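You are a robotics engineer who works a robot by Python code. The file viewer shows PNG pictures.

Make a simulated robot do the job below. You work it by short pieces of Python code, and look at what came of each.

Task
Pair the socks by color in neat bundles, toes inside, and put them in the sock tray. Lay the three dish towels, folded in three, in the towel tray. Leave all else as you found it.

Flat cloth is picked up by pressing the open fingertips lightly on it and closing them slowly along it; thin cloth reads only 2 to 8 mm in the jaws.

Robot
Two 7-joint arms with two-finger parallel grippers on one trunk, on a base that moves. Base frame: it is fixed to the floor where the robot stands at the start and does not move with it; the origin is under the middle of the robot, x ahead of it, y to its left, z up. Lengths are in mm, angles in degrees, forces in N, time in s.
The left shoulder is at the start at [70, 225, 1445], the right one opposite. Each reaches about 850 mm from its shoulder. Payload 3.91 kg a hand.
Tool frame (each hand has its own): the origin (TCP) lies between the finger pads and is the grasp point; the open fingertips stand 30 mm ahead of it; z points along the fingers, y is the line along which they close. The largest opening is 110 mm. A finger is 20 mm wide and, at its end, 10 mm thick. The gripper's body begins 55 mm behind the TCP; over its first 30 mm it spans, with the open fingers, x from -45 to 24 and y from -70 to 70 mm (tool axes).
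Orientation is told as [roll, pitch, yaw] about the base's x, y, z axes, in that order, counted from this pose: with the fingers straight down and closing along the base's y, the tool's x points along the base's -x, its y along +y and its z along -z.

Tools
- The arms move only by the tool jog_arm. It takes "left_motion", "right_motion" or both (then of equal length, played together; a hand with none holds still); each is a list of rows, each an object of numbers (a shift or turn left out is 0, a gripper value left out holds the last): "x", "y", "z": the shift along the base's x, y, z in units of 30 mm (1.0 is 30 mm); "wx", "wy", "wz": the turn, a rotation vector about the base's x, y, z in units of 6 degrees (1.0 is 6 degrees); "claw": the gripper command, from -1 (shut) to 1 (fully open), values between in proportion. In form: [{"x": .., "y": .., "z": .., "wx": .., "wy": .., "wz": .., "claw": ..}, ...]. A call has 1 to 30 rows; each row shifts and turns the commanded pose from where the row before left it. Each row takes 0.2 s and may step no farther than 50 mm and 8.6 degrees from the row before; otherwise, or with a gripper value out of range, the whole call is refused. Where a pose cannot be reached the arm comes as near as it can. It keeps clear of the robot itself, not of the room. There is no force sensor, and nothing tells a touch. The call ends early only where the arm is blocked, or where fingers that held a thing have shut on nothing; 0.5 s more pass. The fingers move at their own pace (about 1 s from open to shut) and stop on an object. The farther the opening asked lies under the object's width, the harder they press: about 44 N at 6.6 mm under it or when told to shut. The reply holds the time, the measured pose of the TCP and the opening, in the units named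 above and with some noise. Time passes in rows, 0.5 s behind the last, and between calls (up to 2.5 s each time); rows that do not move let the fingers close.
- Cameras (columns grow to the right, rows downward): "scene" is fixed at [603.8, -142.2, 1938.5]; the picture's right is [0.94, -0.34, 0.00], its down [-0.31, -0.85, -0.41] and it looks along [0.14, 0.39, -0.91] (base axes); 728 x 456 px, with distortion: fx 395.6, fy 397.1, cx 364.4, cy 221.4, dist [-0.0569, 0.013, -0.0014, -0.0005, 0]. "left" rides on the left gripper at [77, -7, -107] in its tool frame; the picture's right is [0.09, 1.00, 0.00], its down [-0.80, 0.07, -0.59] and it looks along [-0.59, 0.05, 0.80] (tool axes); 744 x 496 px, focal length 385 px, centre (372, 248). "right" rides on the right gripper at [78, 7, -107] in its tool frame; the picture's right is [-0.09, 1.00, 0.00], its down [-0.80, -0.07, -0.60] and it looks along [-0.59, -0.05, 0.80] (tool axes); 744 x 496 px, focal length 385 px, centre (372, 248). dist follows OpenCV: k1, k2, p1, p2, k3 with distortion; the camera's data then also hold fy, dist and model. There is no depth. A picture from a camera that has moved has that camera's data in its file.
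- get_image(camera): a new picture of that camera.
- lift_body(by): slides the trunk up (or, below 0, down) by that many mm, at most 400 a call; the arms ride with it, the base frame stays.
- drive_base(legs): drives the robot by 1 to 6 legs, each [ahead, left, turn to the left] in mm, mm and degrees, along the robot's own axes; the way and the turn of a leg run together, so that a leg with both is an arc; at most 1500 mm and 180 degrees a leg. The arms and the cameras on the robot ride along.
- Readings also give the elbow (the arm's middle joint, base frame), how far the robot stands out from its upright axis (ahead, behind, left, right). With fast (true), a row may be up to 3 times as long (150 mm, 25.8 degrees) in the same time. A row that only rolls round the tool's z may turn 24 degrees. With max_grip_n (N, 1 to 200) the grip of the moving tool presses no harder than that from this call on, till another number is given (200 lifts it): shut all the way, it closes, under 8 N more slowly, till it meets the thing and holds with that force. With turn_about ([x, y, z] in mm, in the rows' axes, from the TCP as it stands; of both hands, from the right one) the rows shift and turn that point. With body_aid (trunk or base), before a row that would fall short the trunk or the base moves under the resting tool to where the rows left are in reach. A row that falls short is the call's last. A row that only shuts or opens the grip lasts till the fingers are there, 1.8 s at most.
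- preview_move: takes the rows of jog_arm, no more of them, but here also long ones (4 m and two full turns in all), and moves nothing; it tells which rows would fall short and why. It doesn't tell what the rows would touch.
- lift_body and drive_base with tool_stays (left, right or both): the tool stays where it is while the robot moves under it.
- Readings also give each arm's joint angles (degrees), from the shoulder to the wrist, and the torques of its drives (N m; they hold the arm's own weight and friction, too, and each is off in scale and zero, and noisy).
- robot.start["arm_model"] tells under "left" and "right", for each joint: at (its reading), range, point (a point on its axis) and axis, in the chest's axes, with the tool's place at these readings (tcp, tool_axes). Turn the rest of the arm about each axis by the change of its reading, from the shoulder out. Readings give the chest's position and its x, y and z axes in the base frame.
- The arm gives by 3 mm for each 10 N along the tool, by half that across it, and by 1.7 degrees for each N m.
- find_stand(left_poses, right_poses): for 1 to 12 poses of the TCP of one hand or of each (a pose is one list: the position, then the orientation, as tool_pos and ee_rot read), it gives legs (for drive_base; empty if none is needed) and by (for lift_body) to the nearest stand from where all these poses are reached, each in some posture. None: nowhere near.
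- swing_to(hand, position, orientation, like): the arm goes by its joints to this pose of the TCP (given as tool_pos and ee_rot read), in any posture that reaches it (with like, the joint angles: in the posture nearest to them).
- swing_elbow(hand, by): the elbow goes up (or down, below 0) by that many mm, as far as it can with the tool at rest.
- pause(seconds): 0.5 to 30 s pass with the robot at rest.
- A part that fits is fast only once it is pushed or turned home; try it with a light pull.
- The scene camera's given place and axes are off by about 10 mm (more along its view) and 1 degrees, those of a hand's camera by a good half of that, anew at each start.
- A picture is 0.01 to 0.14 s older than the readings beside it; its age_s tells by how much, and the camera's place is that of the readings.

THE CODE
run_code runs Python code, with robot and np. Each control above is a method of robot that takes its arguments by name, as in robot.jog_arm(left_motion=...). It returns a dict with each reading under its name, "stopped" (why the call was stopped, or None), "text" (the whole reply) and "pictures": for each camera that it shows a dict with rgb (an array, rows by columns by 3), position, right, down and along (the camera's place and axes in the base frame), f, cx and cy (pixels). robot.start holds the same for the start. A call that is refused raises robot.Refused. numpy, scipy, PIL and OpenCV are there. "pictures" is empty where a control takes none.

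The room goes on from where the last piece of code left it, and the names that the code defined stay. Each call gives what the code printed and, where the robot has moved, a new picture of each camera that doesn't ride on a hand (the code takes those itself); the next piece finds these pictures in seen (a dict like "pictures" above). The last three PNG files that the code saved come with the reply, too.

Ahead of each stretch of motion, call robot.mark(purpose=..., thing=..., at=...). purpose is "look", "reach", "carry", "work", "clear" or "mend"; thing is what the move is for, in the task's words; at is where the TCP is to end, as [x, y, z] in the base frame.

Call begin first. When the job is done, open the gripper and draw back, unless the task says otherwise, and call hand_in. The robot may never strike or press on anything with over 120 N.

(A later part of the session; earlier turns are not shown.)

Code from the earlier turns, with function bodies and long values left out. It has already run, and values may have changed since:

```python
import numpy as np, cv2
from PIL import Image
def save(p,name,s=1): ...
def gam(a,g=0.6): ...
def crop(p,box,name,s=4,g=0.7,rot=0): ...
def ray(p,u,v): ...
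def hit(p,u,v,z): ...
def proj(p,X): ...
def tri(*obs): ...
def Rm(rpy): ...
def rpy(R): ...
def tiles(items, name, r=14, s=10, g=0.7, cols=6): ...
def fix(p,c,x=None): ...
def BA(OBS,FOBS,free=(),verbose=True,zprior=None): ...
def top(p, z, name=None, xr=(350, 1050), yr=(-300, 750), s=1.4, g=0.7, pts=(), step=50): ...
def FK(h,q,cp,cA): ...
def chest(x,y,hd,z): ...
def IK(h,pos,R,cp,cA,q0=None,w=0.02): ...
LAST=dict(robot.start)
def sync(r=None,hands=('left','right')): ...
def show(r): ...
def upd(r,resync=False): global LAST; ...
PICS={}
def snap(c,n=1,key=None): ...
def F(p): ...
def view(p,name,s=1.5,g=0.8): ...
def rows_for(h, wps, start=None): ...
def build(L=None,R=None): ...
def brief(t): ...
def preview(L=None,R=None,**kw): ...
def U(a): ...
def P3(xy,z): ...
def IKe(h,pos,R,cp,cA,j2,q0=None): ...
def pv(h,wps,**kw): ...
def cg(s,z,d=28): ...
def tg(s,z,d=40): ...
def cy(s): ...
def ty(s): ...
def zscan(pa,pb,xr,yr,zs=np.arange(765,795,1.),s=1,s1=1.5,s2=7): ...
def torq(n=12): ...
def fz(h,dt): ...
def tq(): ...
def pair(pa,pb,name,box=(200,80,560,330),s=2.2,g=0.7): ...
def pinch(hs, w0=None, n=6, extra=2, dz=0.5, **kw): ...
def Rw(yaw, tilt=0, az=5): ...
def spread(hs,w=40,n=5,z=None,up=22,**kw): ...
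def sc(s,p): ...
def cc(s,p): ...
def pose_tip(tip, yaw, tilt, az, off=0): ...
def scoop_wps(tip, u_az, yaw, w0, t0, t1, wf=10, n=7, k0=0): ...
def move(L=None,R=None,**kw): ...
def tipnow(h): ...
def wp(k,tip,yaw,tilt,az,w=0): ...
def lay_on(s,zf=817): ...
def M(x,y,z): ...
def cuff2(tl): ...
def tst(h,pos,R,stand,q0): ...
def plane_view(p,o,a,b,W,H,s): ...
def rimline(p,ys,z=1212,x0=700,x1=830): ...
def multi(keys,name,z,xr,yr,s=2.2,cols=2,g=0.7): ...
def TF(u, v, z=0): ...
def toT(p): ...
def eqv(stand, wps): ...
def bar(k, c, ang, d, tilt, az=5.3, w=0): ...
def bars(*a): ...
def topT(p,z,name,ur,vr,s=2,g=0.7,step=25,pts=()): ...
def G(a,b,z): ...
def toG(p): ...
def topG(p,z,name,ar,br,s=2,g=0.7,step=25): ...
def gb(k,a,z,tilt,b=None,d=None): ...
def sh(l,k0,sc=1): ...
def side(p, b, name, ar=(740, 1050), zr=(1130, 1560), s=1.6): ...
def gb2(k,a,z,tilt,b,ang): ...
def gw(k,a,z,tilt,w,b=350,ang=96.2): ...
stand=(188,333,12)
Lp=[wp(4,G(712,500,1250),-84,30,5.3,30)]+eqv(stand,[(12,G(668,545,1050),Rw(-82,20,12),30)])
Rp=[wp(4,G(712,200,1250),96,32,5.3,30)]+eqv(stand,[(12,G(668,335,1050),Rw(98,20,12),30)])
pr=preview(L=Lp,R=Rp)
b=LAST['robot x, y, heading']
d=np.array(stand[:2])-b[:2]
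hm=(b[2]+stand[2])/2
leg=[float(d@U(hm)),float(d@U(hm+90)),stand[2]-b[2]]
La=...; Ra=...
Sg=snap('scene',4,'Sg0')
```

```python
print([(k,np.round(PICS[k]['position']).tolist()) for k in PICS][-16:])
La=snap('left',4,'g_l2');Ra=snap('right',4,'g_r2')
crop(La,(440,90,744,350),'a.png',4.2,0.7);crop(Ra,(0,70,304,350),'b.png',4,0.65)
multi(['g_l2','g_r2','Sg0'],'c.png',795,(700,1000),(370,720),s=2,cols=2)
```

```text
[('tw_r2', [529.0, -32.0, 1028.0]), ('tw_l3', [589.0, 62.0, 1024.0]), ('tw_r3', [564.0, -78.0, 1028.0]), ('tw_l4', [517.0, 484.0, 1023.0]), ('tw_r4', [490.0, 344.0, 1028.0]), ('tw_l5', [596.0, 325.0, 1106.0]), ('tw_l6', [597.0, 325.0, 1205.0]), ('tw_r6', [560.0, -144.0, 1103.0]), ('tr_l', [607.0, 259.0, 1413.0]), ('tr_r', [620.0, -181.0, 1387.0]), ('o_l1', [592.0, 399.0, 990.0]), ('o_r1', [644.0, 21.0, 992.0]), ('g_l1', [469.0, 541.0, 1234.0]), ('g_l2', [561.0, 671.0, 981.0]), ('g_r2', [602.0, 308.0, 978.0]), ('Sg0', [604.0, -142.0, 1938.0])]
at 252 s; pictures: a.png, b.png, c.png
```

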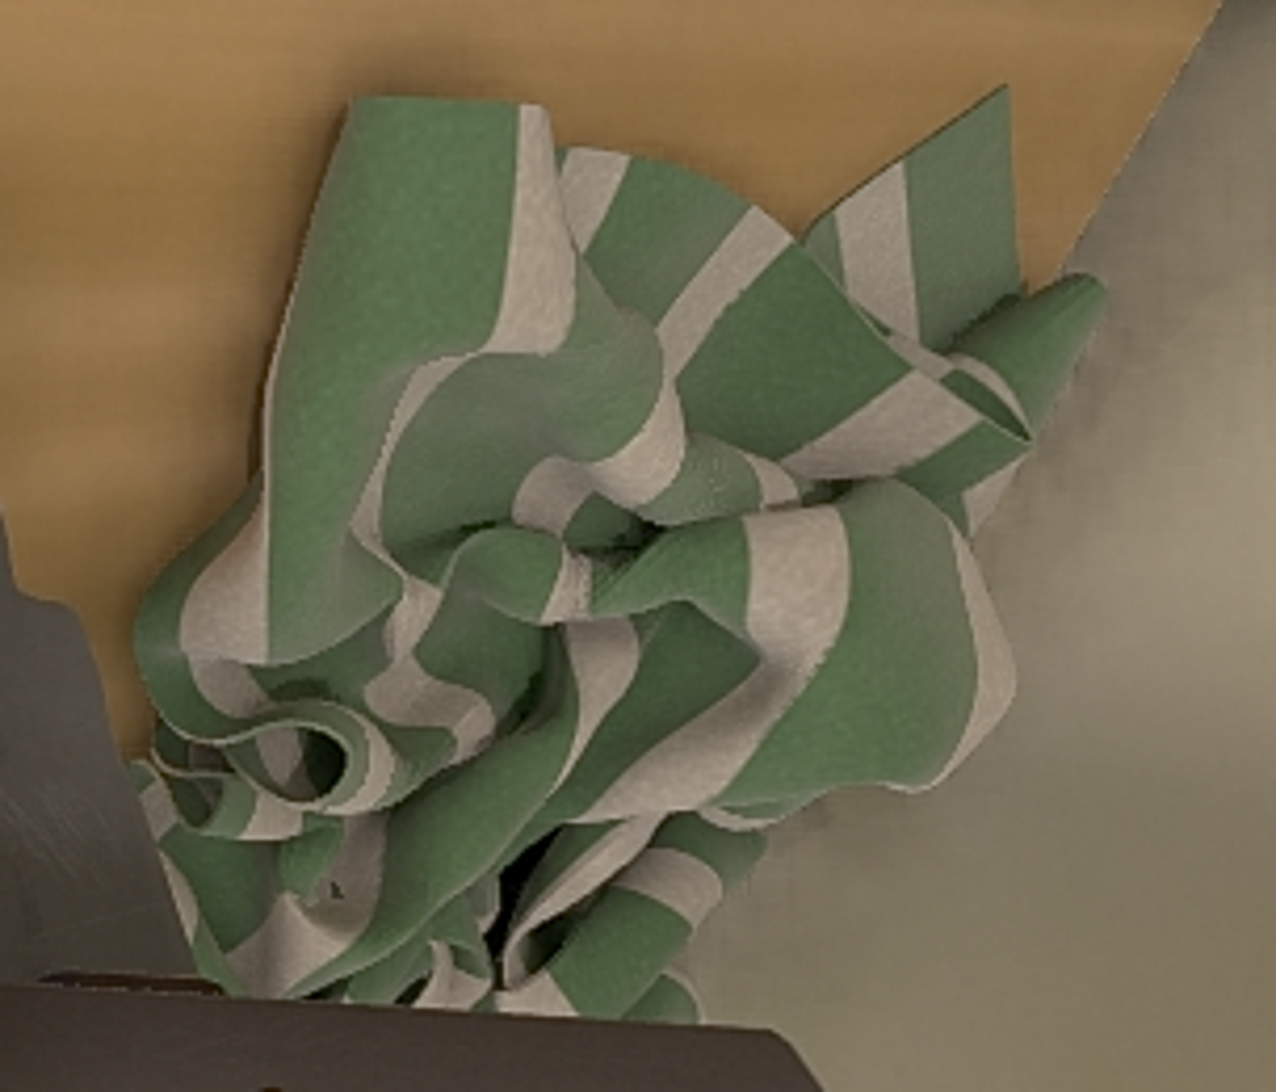

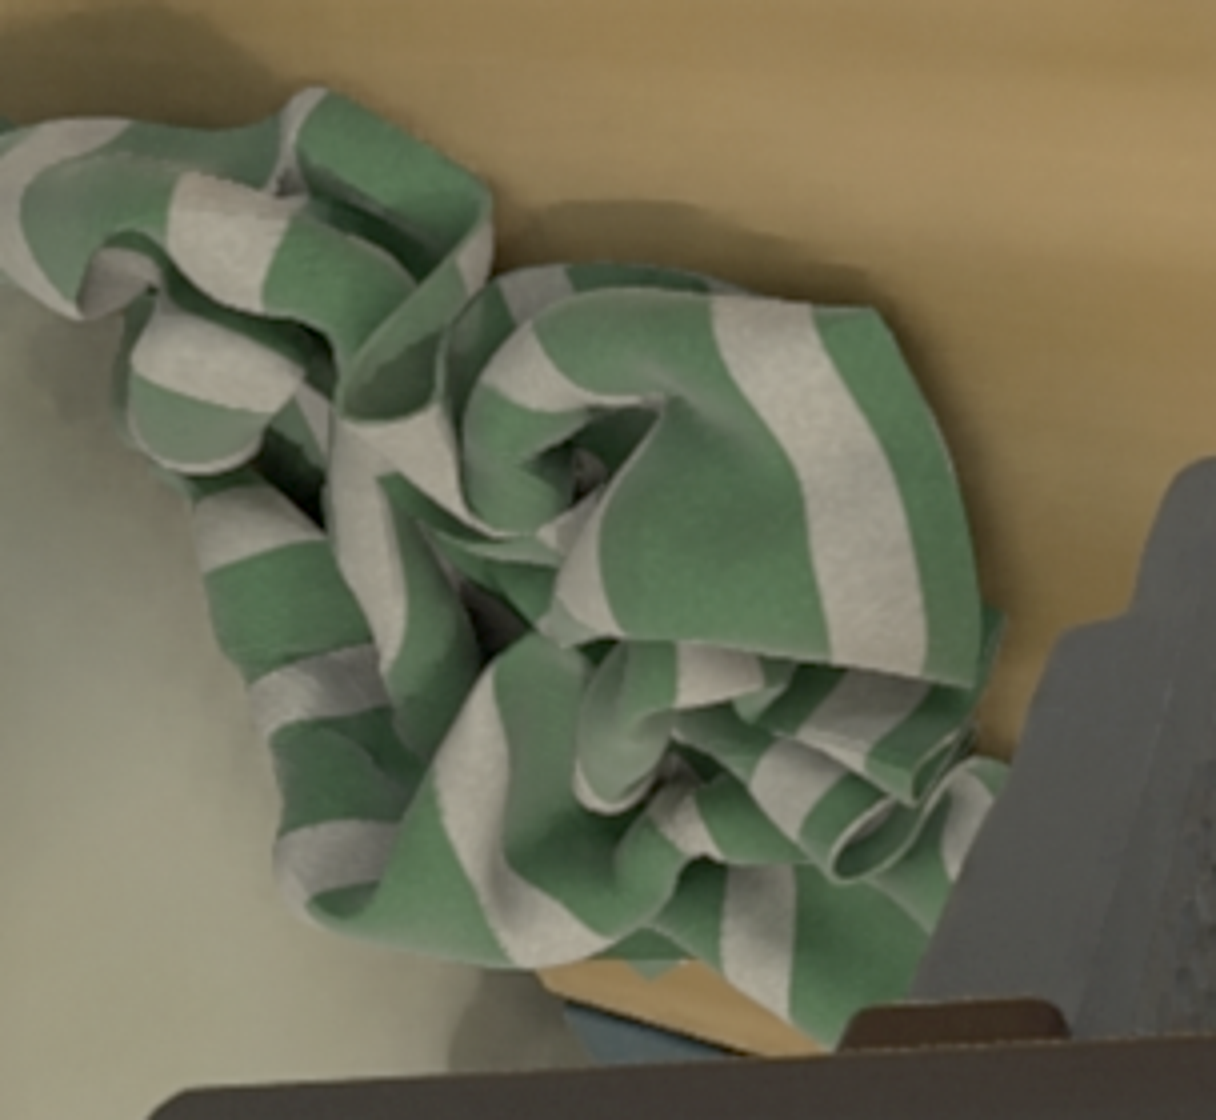

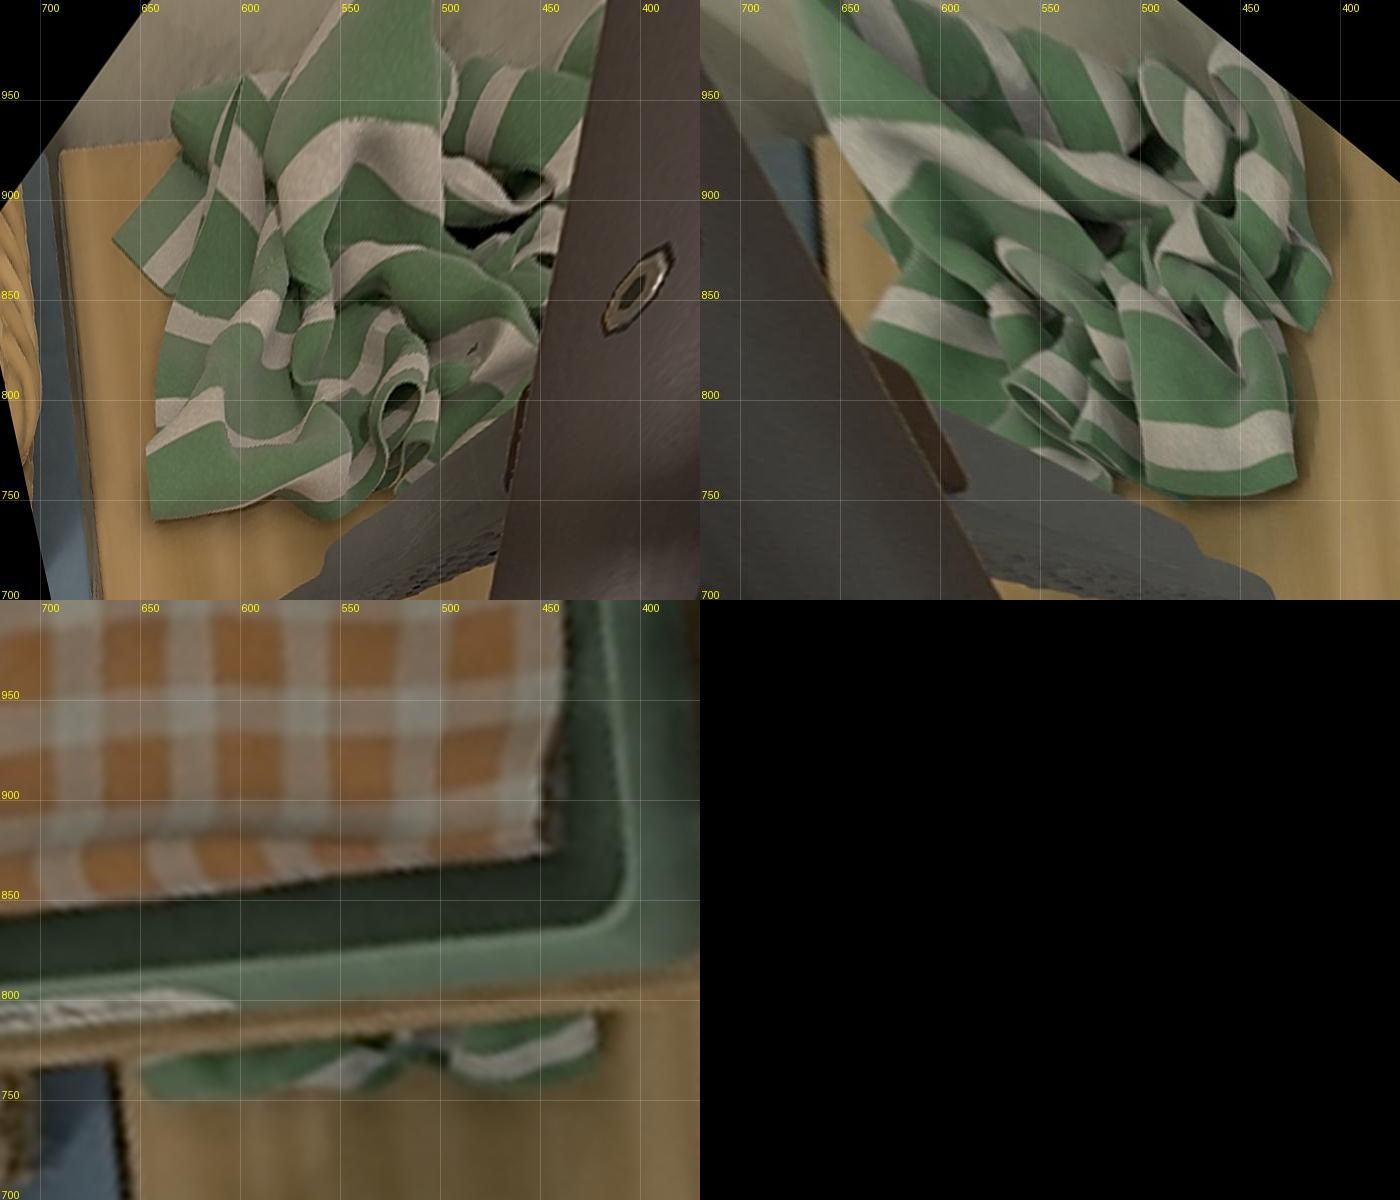

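```python
p=F(PICS['g_l1']);uv=proj(p,np.array([[750,650,795],[760,425,795],[900,540,795.]]));print(uv)
c=uv.mean(0);box=(int(c[0]-130),int(c[1]-110),int(c[0]+130),int(c[1]+110));print(box)
crop(p,box,'a.png',5,0.65)
crop(Sg,(310,130,380,205),'b.png',14,0.6)
p=F(PICS['o_l1']);uv=proj(p,np.array([[750,650,795],[760,425,795],[900,540,795.]]));print(uv)
view(p,'c.png',1.6)
```

```text
[[ 428.92772264 -124.59138426]
 [ 392.94972516  106.47031697]
 [ 497.86382952   22.22064846]]
(309, -108, 569, 111)
[[ 1553.76633993 -1551.09041112]
 [  655.53415333    18.13461645]
 [ 1083.81095511  -185.02473581]]
at 252 s; pictures: a.png, b.png, c.png
```

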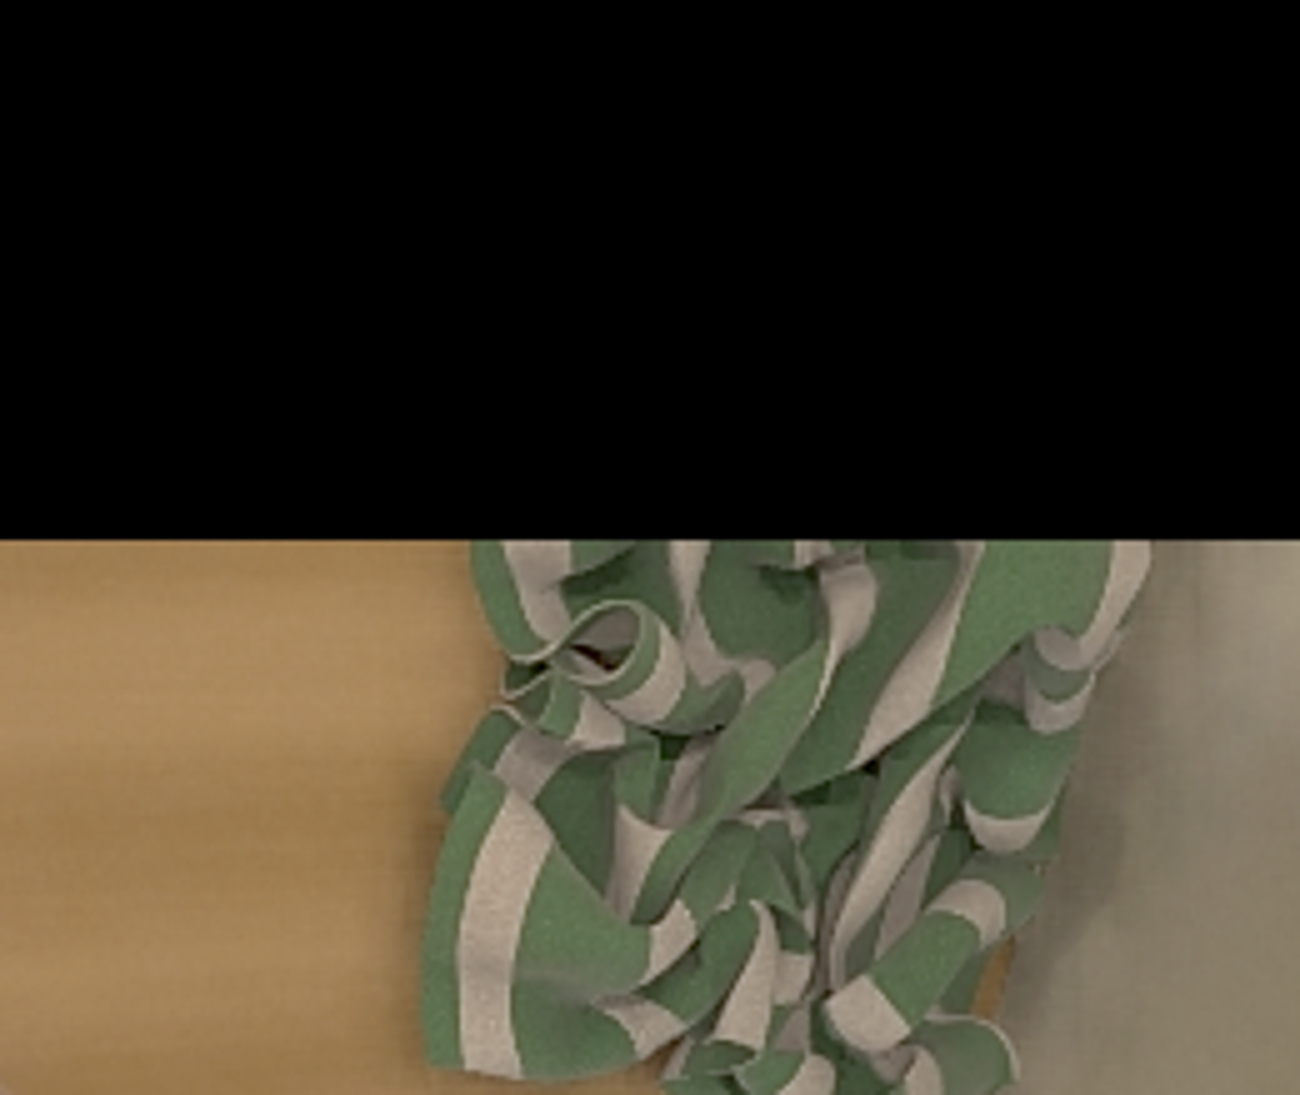

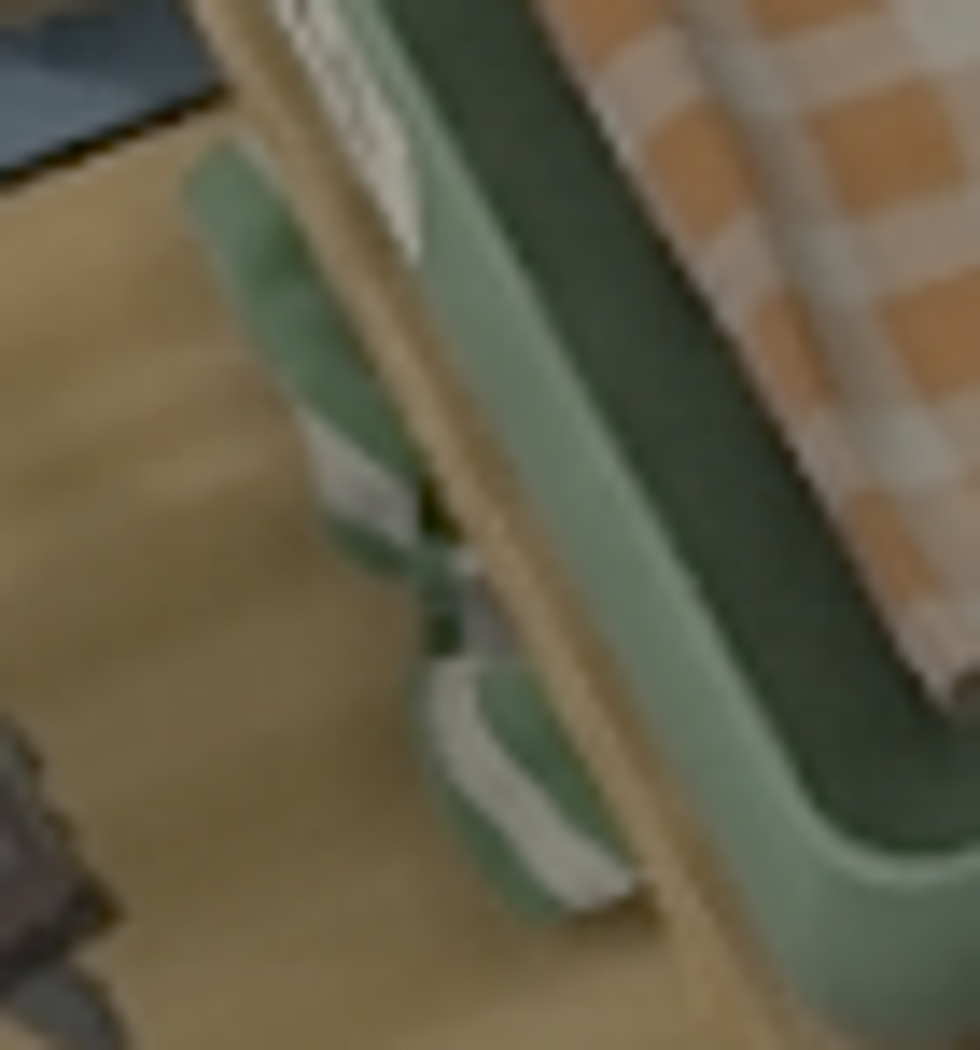

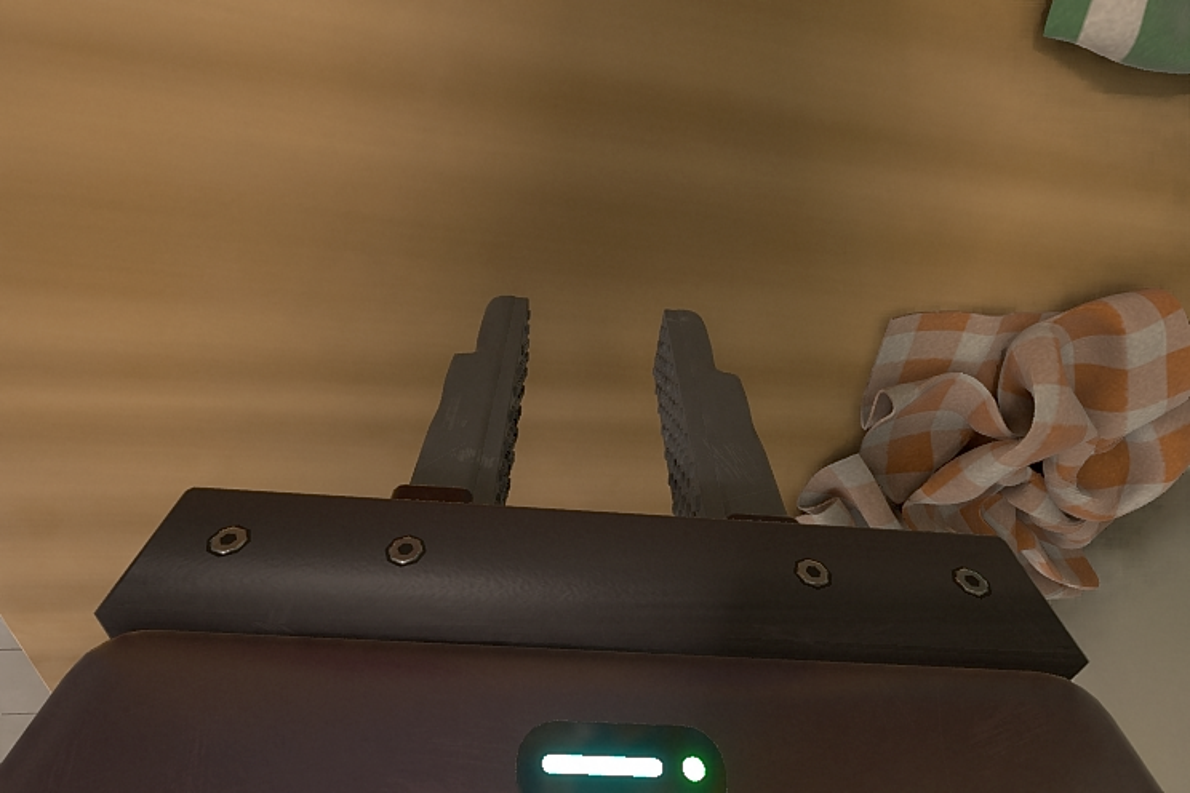

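```python
fl,fr,f1,fo,fs=F(La),F(Ra),F(PICS['g_l1']),F(PICS['o_l1']),F(Sg)
la=lambda u,v:(fl,440+u/4.2-.5,90+v/4.2-.5); ra=lambda u,v:(fr,u/4-.5,70+v/4-.5); g1=lambda u,v:(f1,309+u/5-.5,-108+v/5-.5); o1=lambda u,v:(fo,u/1.6-.5,v/1.6-.5); sc=lambda u,v:(fs,310+u/14-.5,130+v/14-.5)
print('R corner',tri(ra(877,309),g1(428,1066),o1(1044,37)),tri(ra(877,309),g1(428,1066),o1(1044,37),sc(535,925)))
print('R w1 start',tri(ra(812,304),g1(465,1071),o1(1078,44)))
print('R w1 end',tri(ra(712,296),g1(523,1078),o1(1121,64)))
print('R ridge front',tri(ra(977,688),g1(473,765)))
print('R ridge w',tri(ra(925,679),g1(505,787)),tri(ra(831,662),g1(548,822)))
print('L panel front',tri(la(353,98),sc(182,185)))
print('L panel white',tri(la(520,105),sc(232,138)))
print('L white/ridge',tri(la(268,662),sc(420,490)))
for z in (782,790,800,810): print(z,hit(*la(353,98),z).round(),hit(*la(520,105),z).round(),hit(*la(543,107),z).round(),hit(*la(566,148),z).round(),hit(*la(630,155),z).round())
```

```text
R corner (array([765.9, 424.8, 788.4]), [0.8, 0.8, 1.3]) (array([766.9, 425.1, 787.6]), [0.9, 0.6, 1.6, 1.1])
R w1 start (array([776.1, 425.1, 791.4]), [0.5, 0.4, 0.5])
R w1 end (array([792.1, 424.7, 795.7]), [0.7, 0.7, 1.2])
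R ridge front (array([759.6, 498.6, 792.4]), [0.4, 0.4])
R ridge w (array([766.9, 495.3, 797.1]), [0.3, 0.3]) (array([778.1, 489.2, 804.8]), [1.8, 1.8])
L panel front (array([749.2, 644.1, 788.4]), [2.7, 2.7])
L panel white (array([765.3, 647.6, 800.7]), [0.3, 0.3])
L white/ridge (array([778.5, 542.6, 791.8]), [0.1, 0.1])
782 [752. 642. 782.] [787. 645. 782.] [792. 645. 782.] [801. 640. 782.] [817. 640. 782.]
790 [745. 643. 790.] [778. 646. 790.] [783. 647. 790.] [792. 641. 790.] [807. 642. 790.]
800 [735. 645. 800.] [766. 648. 800.] [771. 648. 800.] [780. 643. 800.] [794. 643. 800.]
810 [725. 646. 810.] [755. 649. 810.] [760. 650. 810.] [768. 645. 810.] [781. 645. 810.]
at 252 s; pictures: none, as the robot has not moved
```

```python
crop(La,(540,0,744,100),'a.png',6,0.7);crop(Sg,(250,10,350,150),'b.png',8,0.6)
for k,p in PICS.items():
    if p.get('cam') in('left','right'):
        q=F(p);X=np.array([800,720,830.])
        if (X-q['position'])@q['along']>50:
            uv=proj(q,X)
            if 0<uv[0]<744 and 0<uv[1]<330: print(k,uv.round(),np.round(q['position']))
```

```text
at 252 s; pictures: a.png, b.png
```

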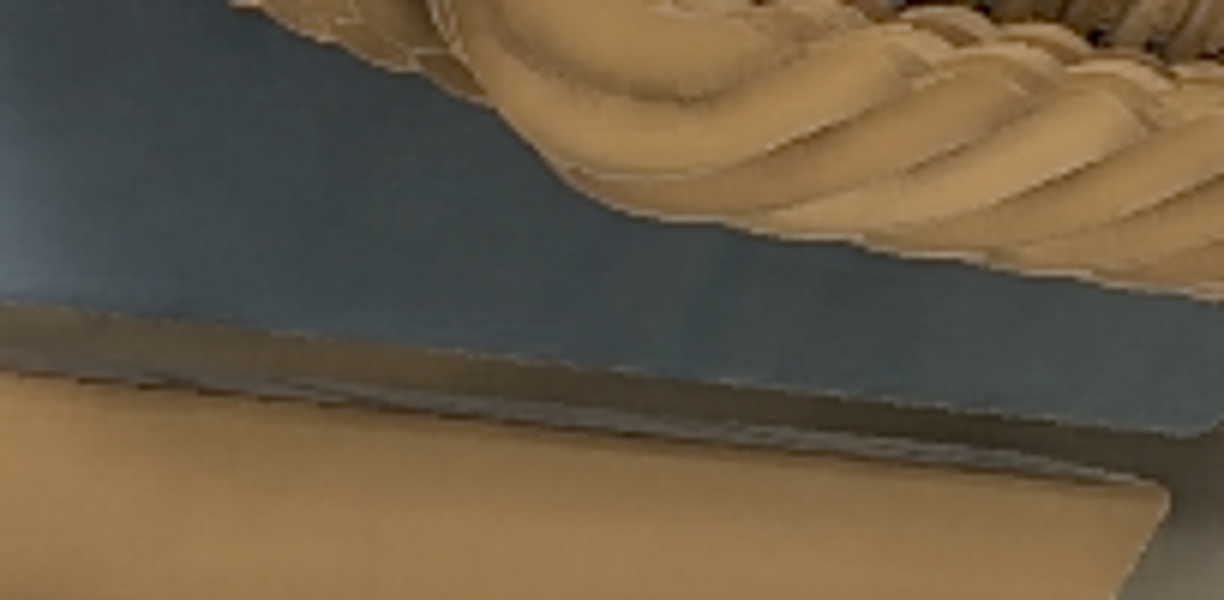

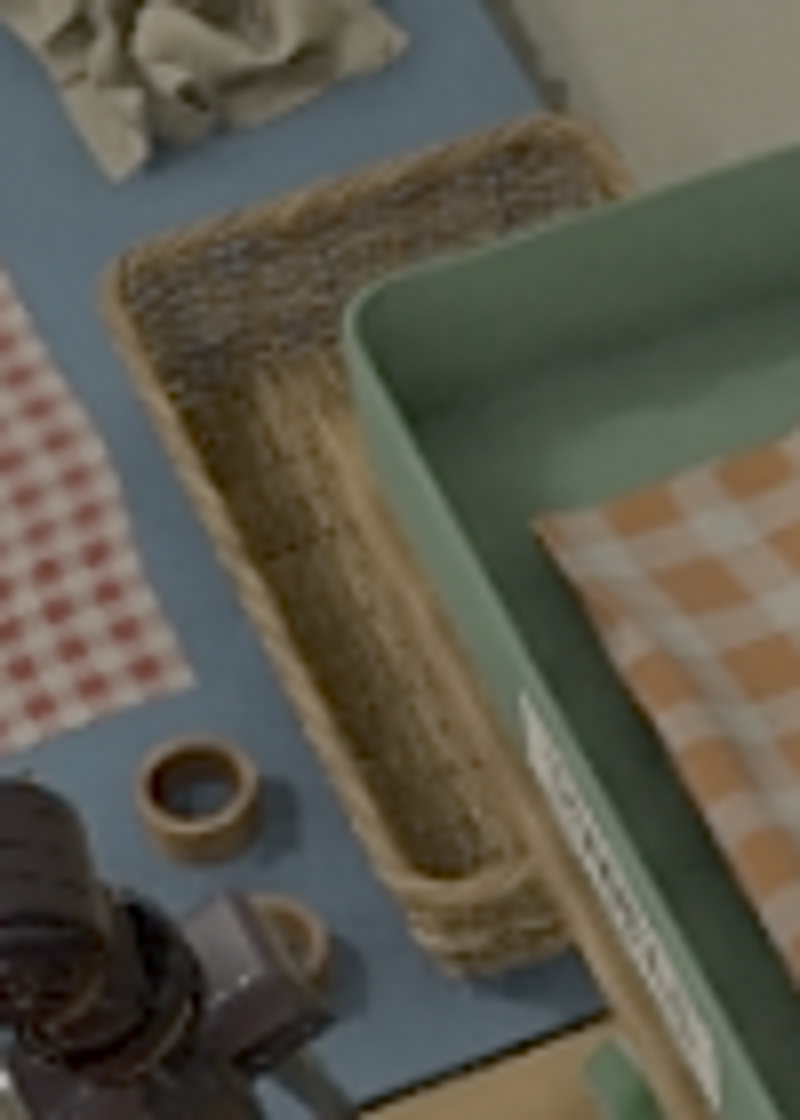

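```python
s2=lambda u,v:(fs,250+u/8-.5,10+v/8-.5); l2=lambda u,v:(fl,540+u/6-.5,v/6-.5)
print('rim corner',tri(s2(412,888),l2(600,110)))
for z in (840,860,880,900):
    print(z,'scene corner',hit(*s2(412,888),z).round(),'near rim',hit(*s2(490,885),z).round(),'far-left corner',hit(*s2(112,270),z).round(),'| hand',hit(*l2(600,110),z).round(),hit(*l2(650,215),z).round(),hit(*l2(1200,295),z).round(),hit(*l2(1100,70),z).round())
print('base',hit(*s2(460,975),780).round(),hit(*s2(565,945),780).round(),hit(*l2(400,68),780).round())
crop(Sg,(225,95,335,200),'a.png',9,0.55)
```

```text
rim corner (array([699.3, 694.3, 872.2]), [0.7, 0.7])
840 scene corner [702. 721. 840.] near rim [734. 711. 840.] far-left corner [ 667. 1114.  840.] | hand [739. 699. 840.] [750. 694. 840.] [822. 701. 840.] [791. 712. 840.]
860 scene corner [701. 705. 860.] near rim [732. 696. 860.] far-left corner [ 666. 1091.  860.] | hand [714. 696. 860.] [723. 691. 860.] [785. 698. 860.] [759. 707. 860.]
880 scene corner [699. 689. 880.] near rim [729. 680. 880.] far-left corner [ 664. 1068.  880.] | hand [689. 692. 880.] [697. 689. 880.] [749. 694. 880.] [727. 702. 880.]
900 scene corner [697. 673. 900.] near rim [727. 664. 900.] far-left corner [ 663. 1045.  900.] | hand [664. 689. 900.] [670. 686. 900.] [712. 691. 900.] [694. 697. 900.]
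base [715. 716. 780.] [763. 716. 780.] [784. 706. 780.]
at 252 s; pictures: a.png
```

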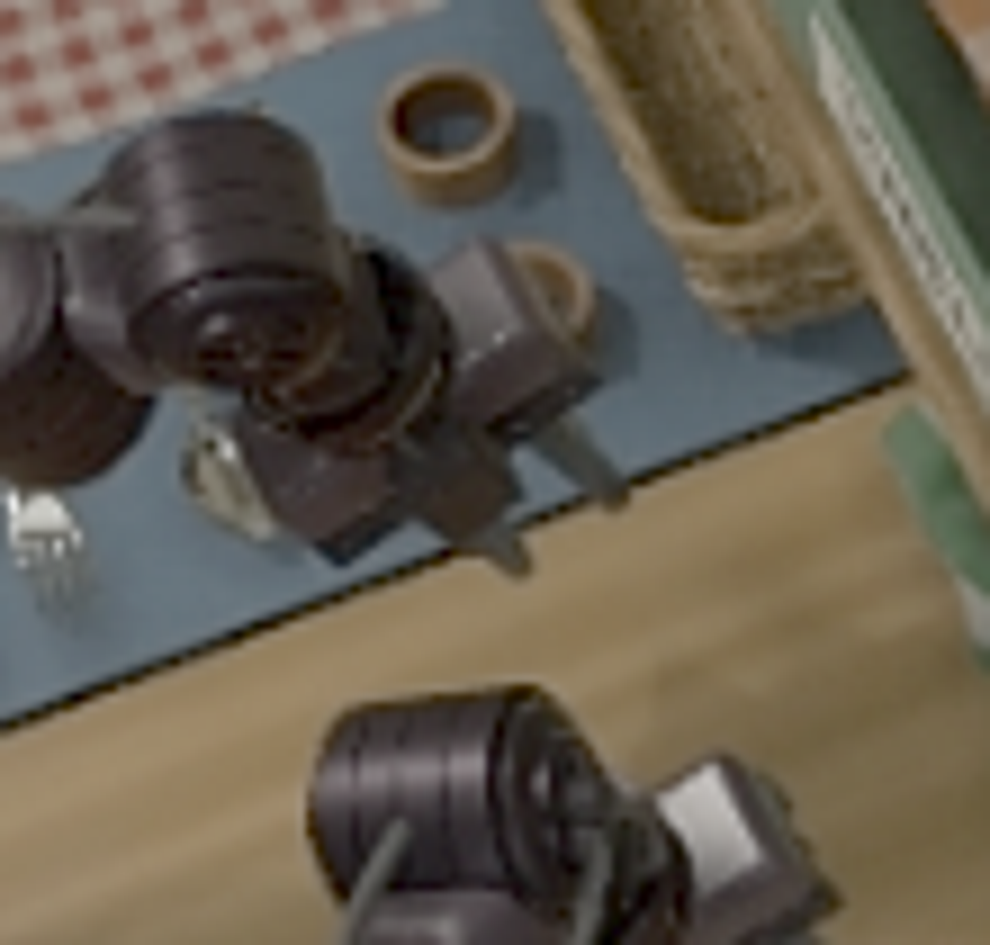

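```python
L=[(4,(690,618,860),Rw(-84,9,20),31),(7,(752,630,846),Rw(-85,4,80),32)]
R=[(4,(722,418,862),Rw(96,10,5),29),(7,(784,437,848),Rw(95,3,5),28)]
pr=preview(L=L+[(9,(756,631,808),None,None)],R=R+[(9,(787,437,808),None,None)])
if 'every row' in pr['text']:
    robot.mark(purpose='reach',thing='green dish towel',at=[756,631,809])
    move(L=L,R=R)
    La=snap('left',3,'g_l3');Ra=snap('right',3,'g_r3')
    view(La,'a.png',1.8,0.7);view(Ra,'b.png',1.8,0.65)
```

```text
left rows 9 max step 25.4 mm 3.4 deg
right rows 9 max step 27.7 mm 3.1 deg
preview: every row is in reach
left rows 7 max step 24.4 mm 3.4 deg
right rows 7 max step 27.7 mm 3.1 deg
t 254.3 stopped None base [193.0, 333.3, 11.8] chest [196.0, 337.9, 1273.5]
  left [753.3, 630.7, 844.1] [1.0, 3.7, -85.0] w 31.0 err [ 1.3  0.7 -1.9] q [32.1, -1.0, -8.0, 62.4, -7.6, -93.1, -81.9] elb [387.0, 599.0, 1030.0]
  right [785.3, 438.2, 846.7] [-3.1, 0.1, 95.1] w 28.7 err [ 1.3  1.2 -1.3] q [37.0, -10.4, -16.9, 53.5, -20.6, -88.5, -43.0] elb [480.0, 228.0, 1050.0]
at 254 s; pictures: scene, a.png, b.png
```

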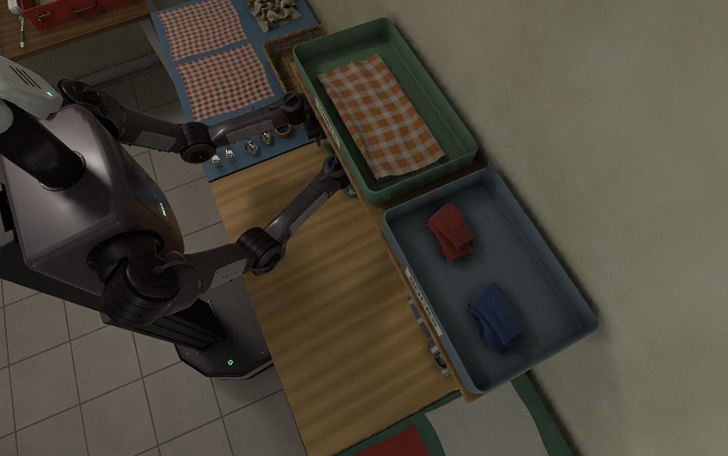

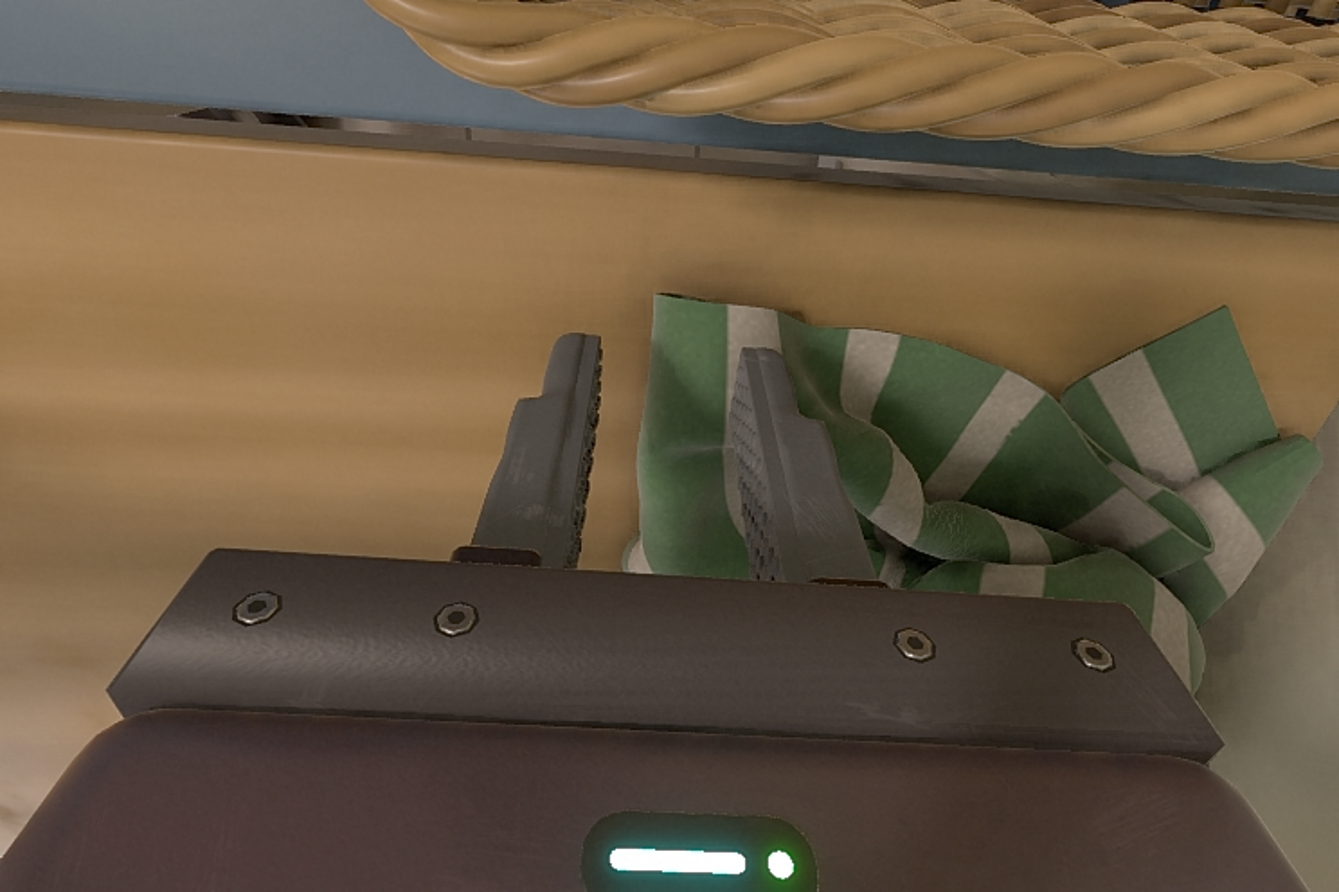

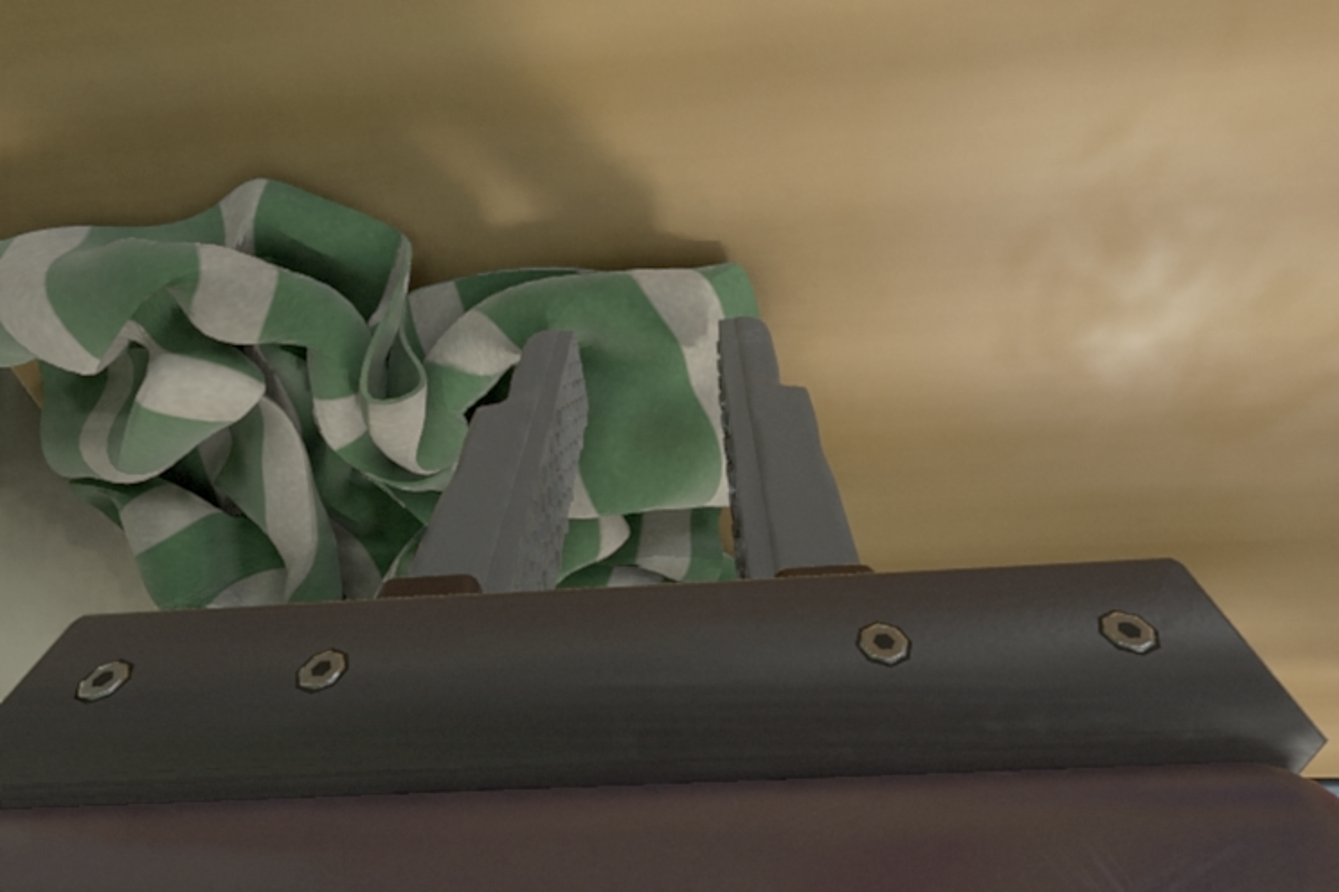

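```python
crop(La,(340,140,520,260),'a.png',7,0.6);crop(Ra,(200,110,440,270),'b.png',5.5,0.55)
fl3,fr3=F(La),F(Ra)
l3=lambda u,v:(fl3,u/1.8-.5,v/1.8-.5); r3=lambda u,v:(fr3,u/1.8-.5,v/1.8-.5)
print('fold',tri(la(353,98),l3(655,295)));print('white0',tri(la(520,105),l3(728,305)));print('white3',tri(la(566,148),l3(848,329)),tri(la(630,155),l3(901,336)))
print('back corner',tri(la(1006,86),l3(1226,305)),tri(la(904,160),l3(1141,348)))
for z in(790,795,800,805):print(z,hit(*l3(778,311),z).round(),hit(*l3(800,316),z).round())
print('R corner',tri(ra(877,309),r3(737,263)),tri(ra(712,296),r3(632,270)),tri(ra(540,322),r3(472,309)),tri(ra(567,267),r3(456,281)))
print('basket',tri(l2(650,215),l3(590,106)))
```

```text
fold (array([749.6, 642.1, 784.8]), [0.0, 0.0])
white0 (array([766.5, 647.9, 799.8]), [0.2, 0.2])
white3 (array([805.5, 639.1, 778.5]), [0.1, 0.1]) (array([821.1, 639.7, 778.6]), [0.0, 0.0])
back corner (array([910. , 663.4, 777.7]), [0.4, 0.4]) (array([892.1, 647.4, 778.7]), [0.4, 0.4])
790 [781. 645. 790.] [788. 645. 790.]
795 [780. 647. 795.] [786. 647. 795.]
800 [779. 649. 800.] [785. 648. 800.]
805 [778. 650. 805.] [783. 650. 805.]
R corner (array([769.4, 427.2, 785.4]), [0.2, 0.2]) (array([793.9, 426.1, 794.4]), [0.2, 0.2]) (array([832.6, 437.3, 796. ]), [0.9, 0.9]) (array([841.4, 436.3, 780.3]), [0.2, 0.2])
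basket (array([731.4, 692.3, 853.8]), [0.1, 0.1])
at 254 s; pictures: a.png, b.png
```

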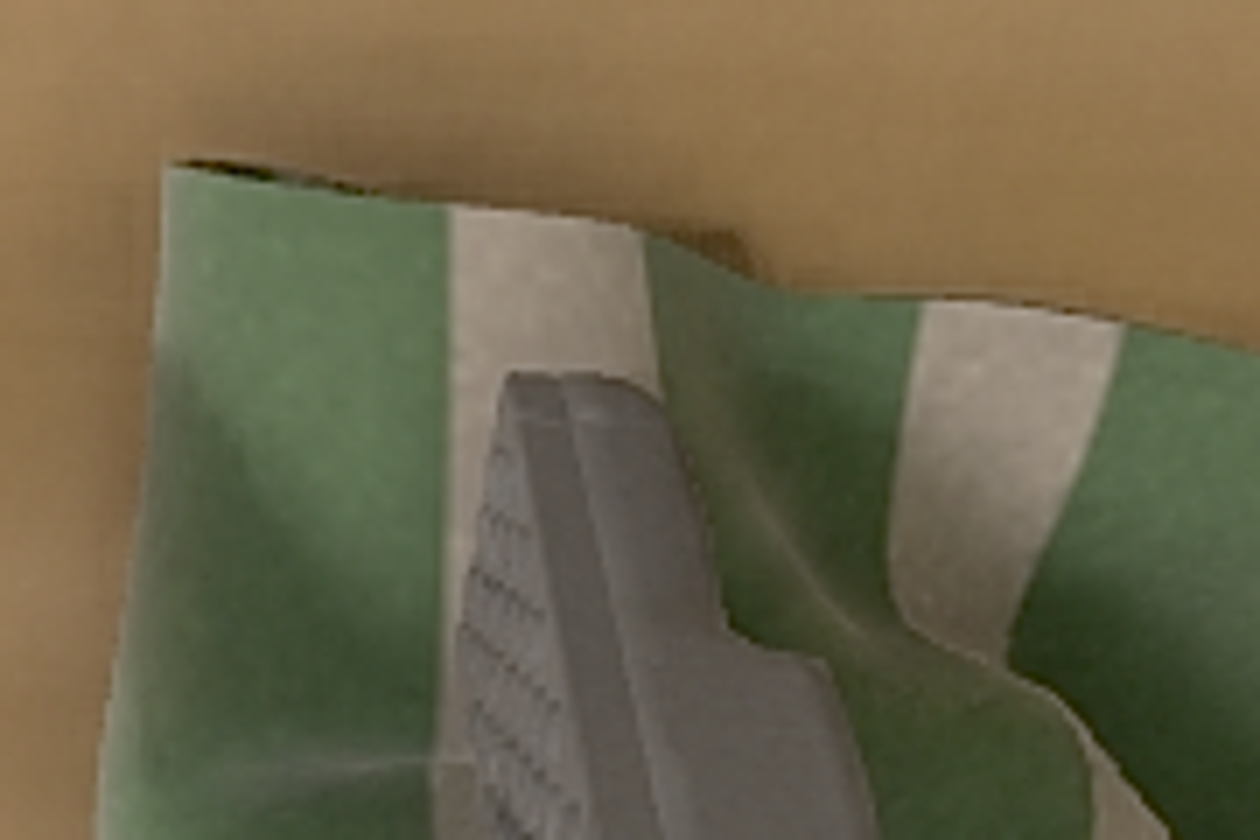

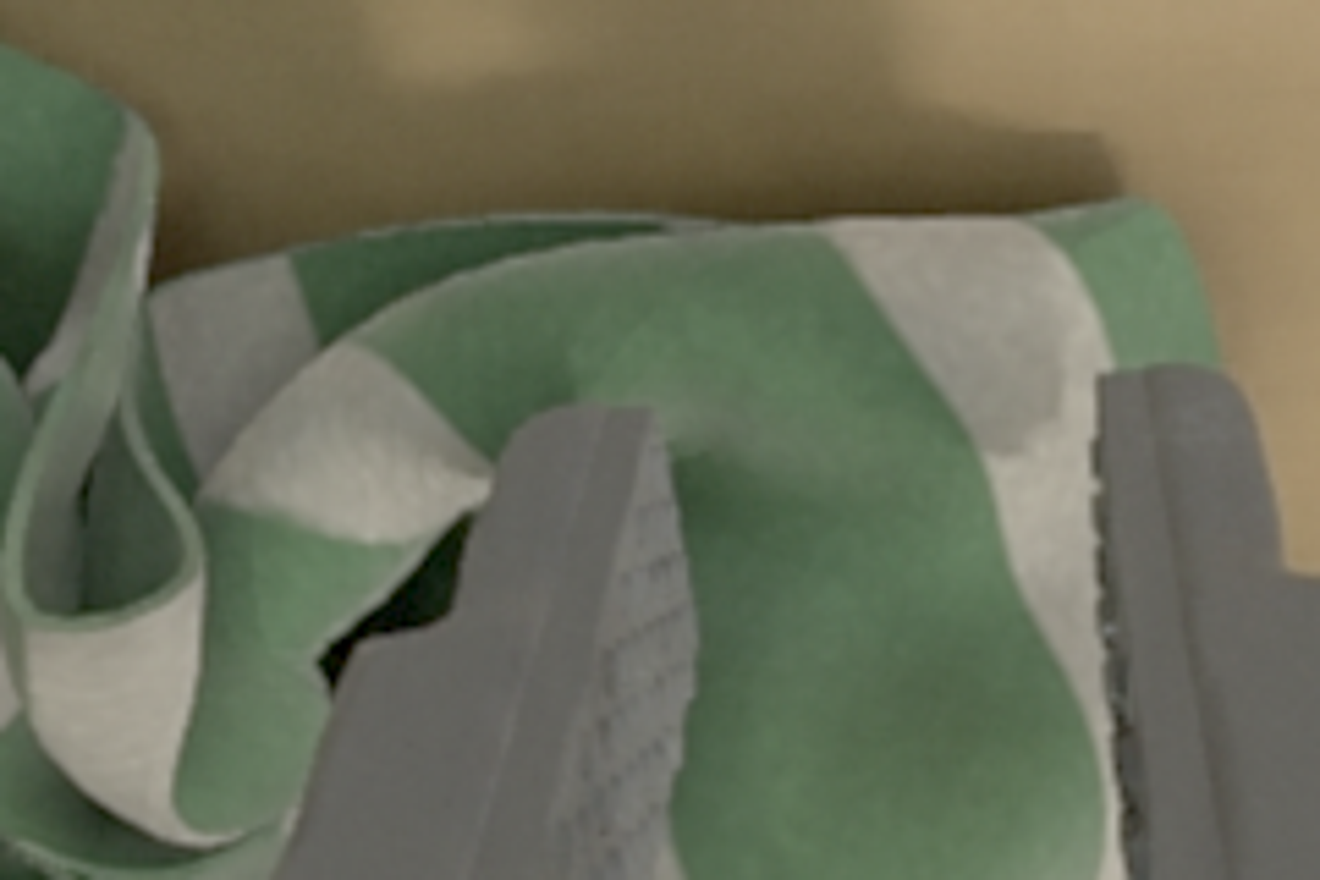

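```python
L=[(2,(768,630.5,836),None,31),(5,(771,631,816),None,31)]
R=[(2,(780,436.5,832),None,26),(5,(780.5,436.5,810.3),None,26)]
move(L=L,R=R)
La=snap('left',2,'g_l4');Ra=snap('right',2,'g_r4')
pair(La,Ra,'a.png',box=(220,100,540,330),s=2.6,g=0.6)
```

```text
left rows 5 max step 9.6 mm 0.0 deg
right rows 5 max step 9.2 mm 0.0 deg
t 255.6 stopped None base [193.1, 333.3, 11.8] chest [194.6, 337.4, 1273.6]
  left [771.7, 631.3, 814.1] [1.1, 3.7, -85.0] w 31.0 err [ 0.7  0.3 -1.9] q [37.4, -1.5, -9.1, 49.4, -7.1, -85.4, -81.6] elb [408.0, 600.0, 1048.0]
  right [782.2, 438.3, 812.4] [-3.2, 0.1, 95.1] w 25.8 err [1.7 1.8 2.1] q [37.4, -9.8, -19.2, 47.6, -19.2, -82.5, -42.9] elb [483.0, 226.0, 1052.0]
at 256 s; pictures: scene, a.png
```

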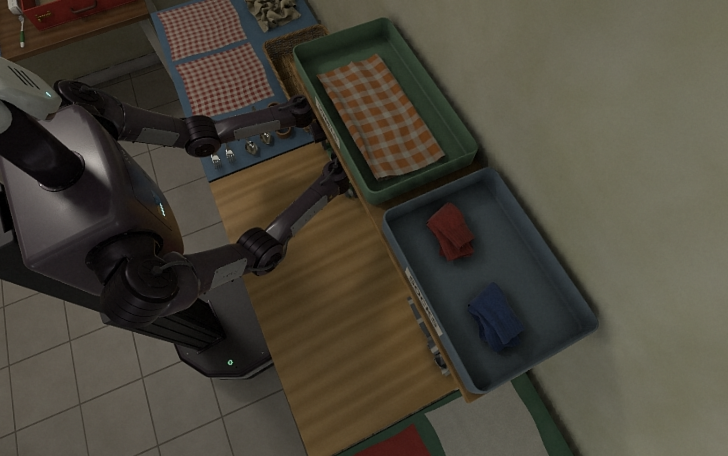

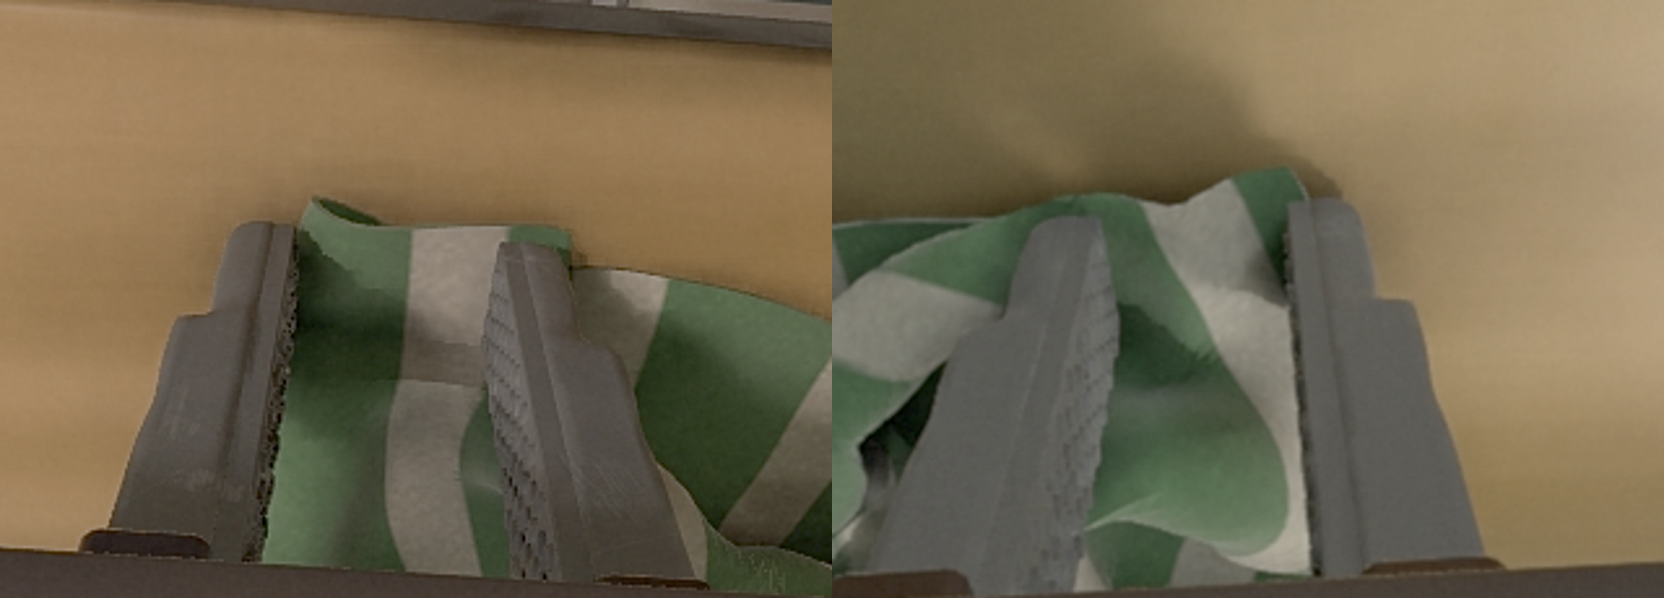

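```python
pinch({'left':(-3,0),'right':(-9,-1)},n=5,dz=0.3)
La=snap('left',2,'g_l5');Ra=snap('right',2,'g_r5')
pair(La,Ra,'a.png',box=(220,100,540,330),s=2.6,g=0.6)
```

```text
t 258.2 stopped None base [193.1, 333.3, 11.8] chest [195.2, 337.6, 1273.5]
  left [768.7, 631.1, 815.1] [1.0, 3.8, -85.0] w 0.0 err [ 0.7  0.1 -1.2] q [36.5, -1.3, -9.2, 51.1, -7.3, -86.2, -81.4] elb [405.0, 601.0, 1044.0]
  right [774.6, 438.0, 812.6] [-3.3, -0.2, 95.1] w 3.5 err [3.1 2.5 2. ] q [35.3, -9.5, -19.2, 50.9, -19.8, -83.5, -42.3] elb [475.0, 223.0, 1044.0]
at 258 s; pictures: scene, a.png
```

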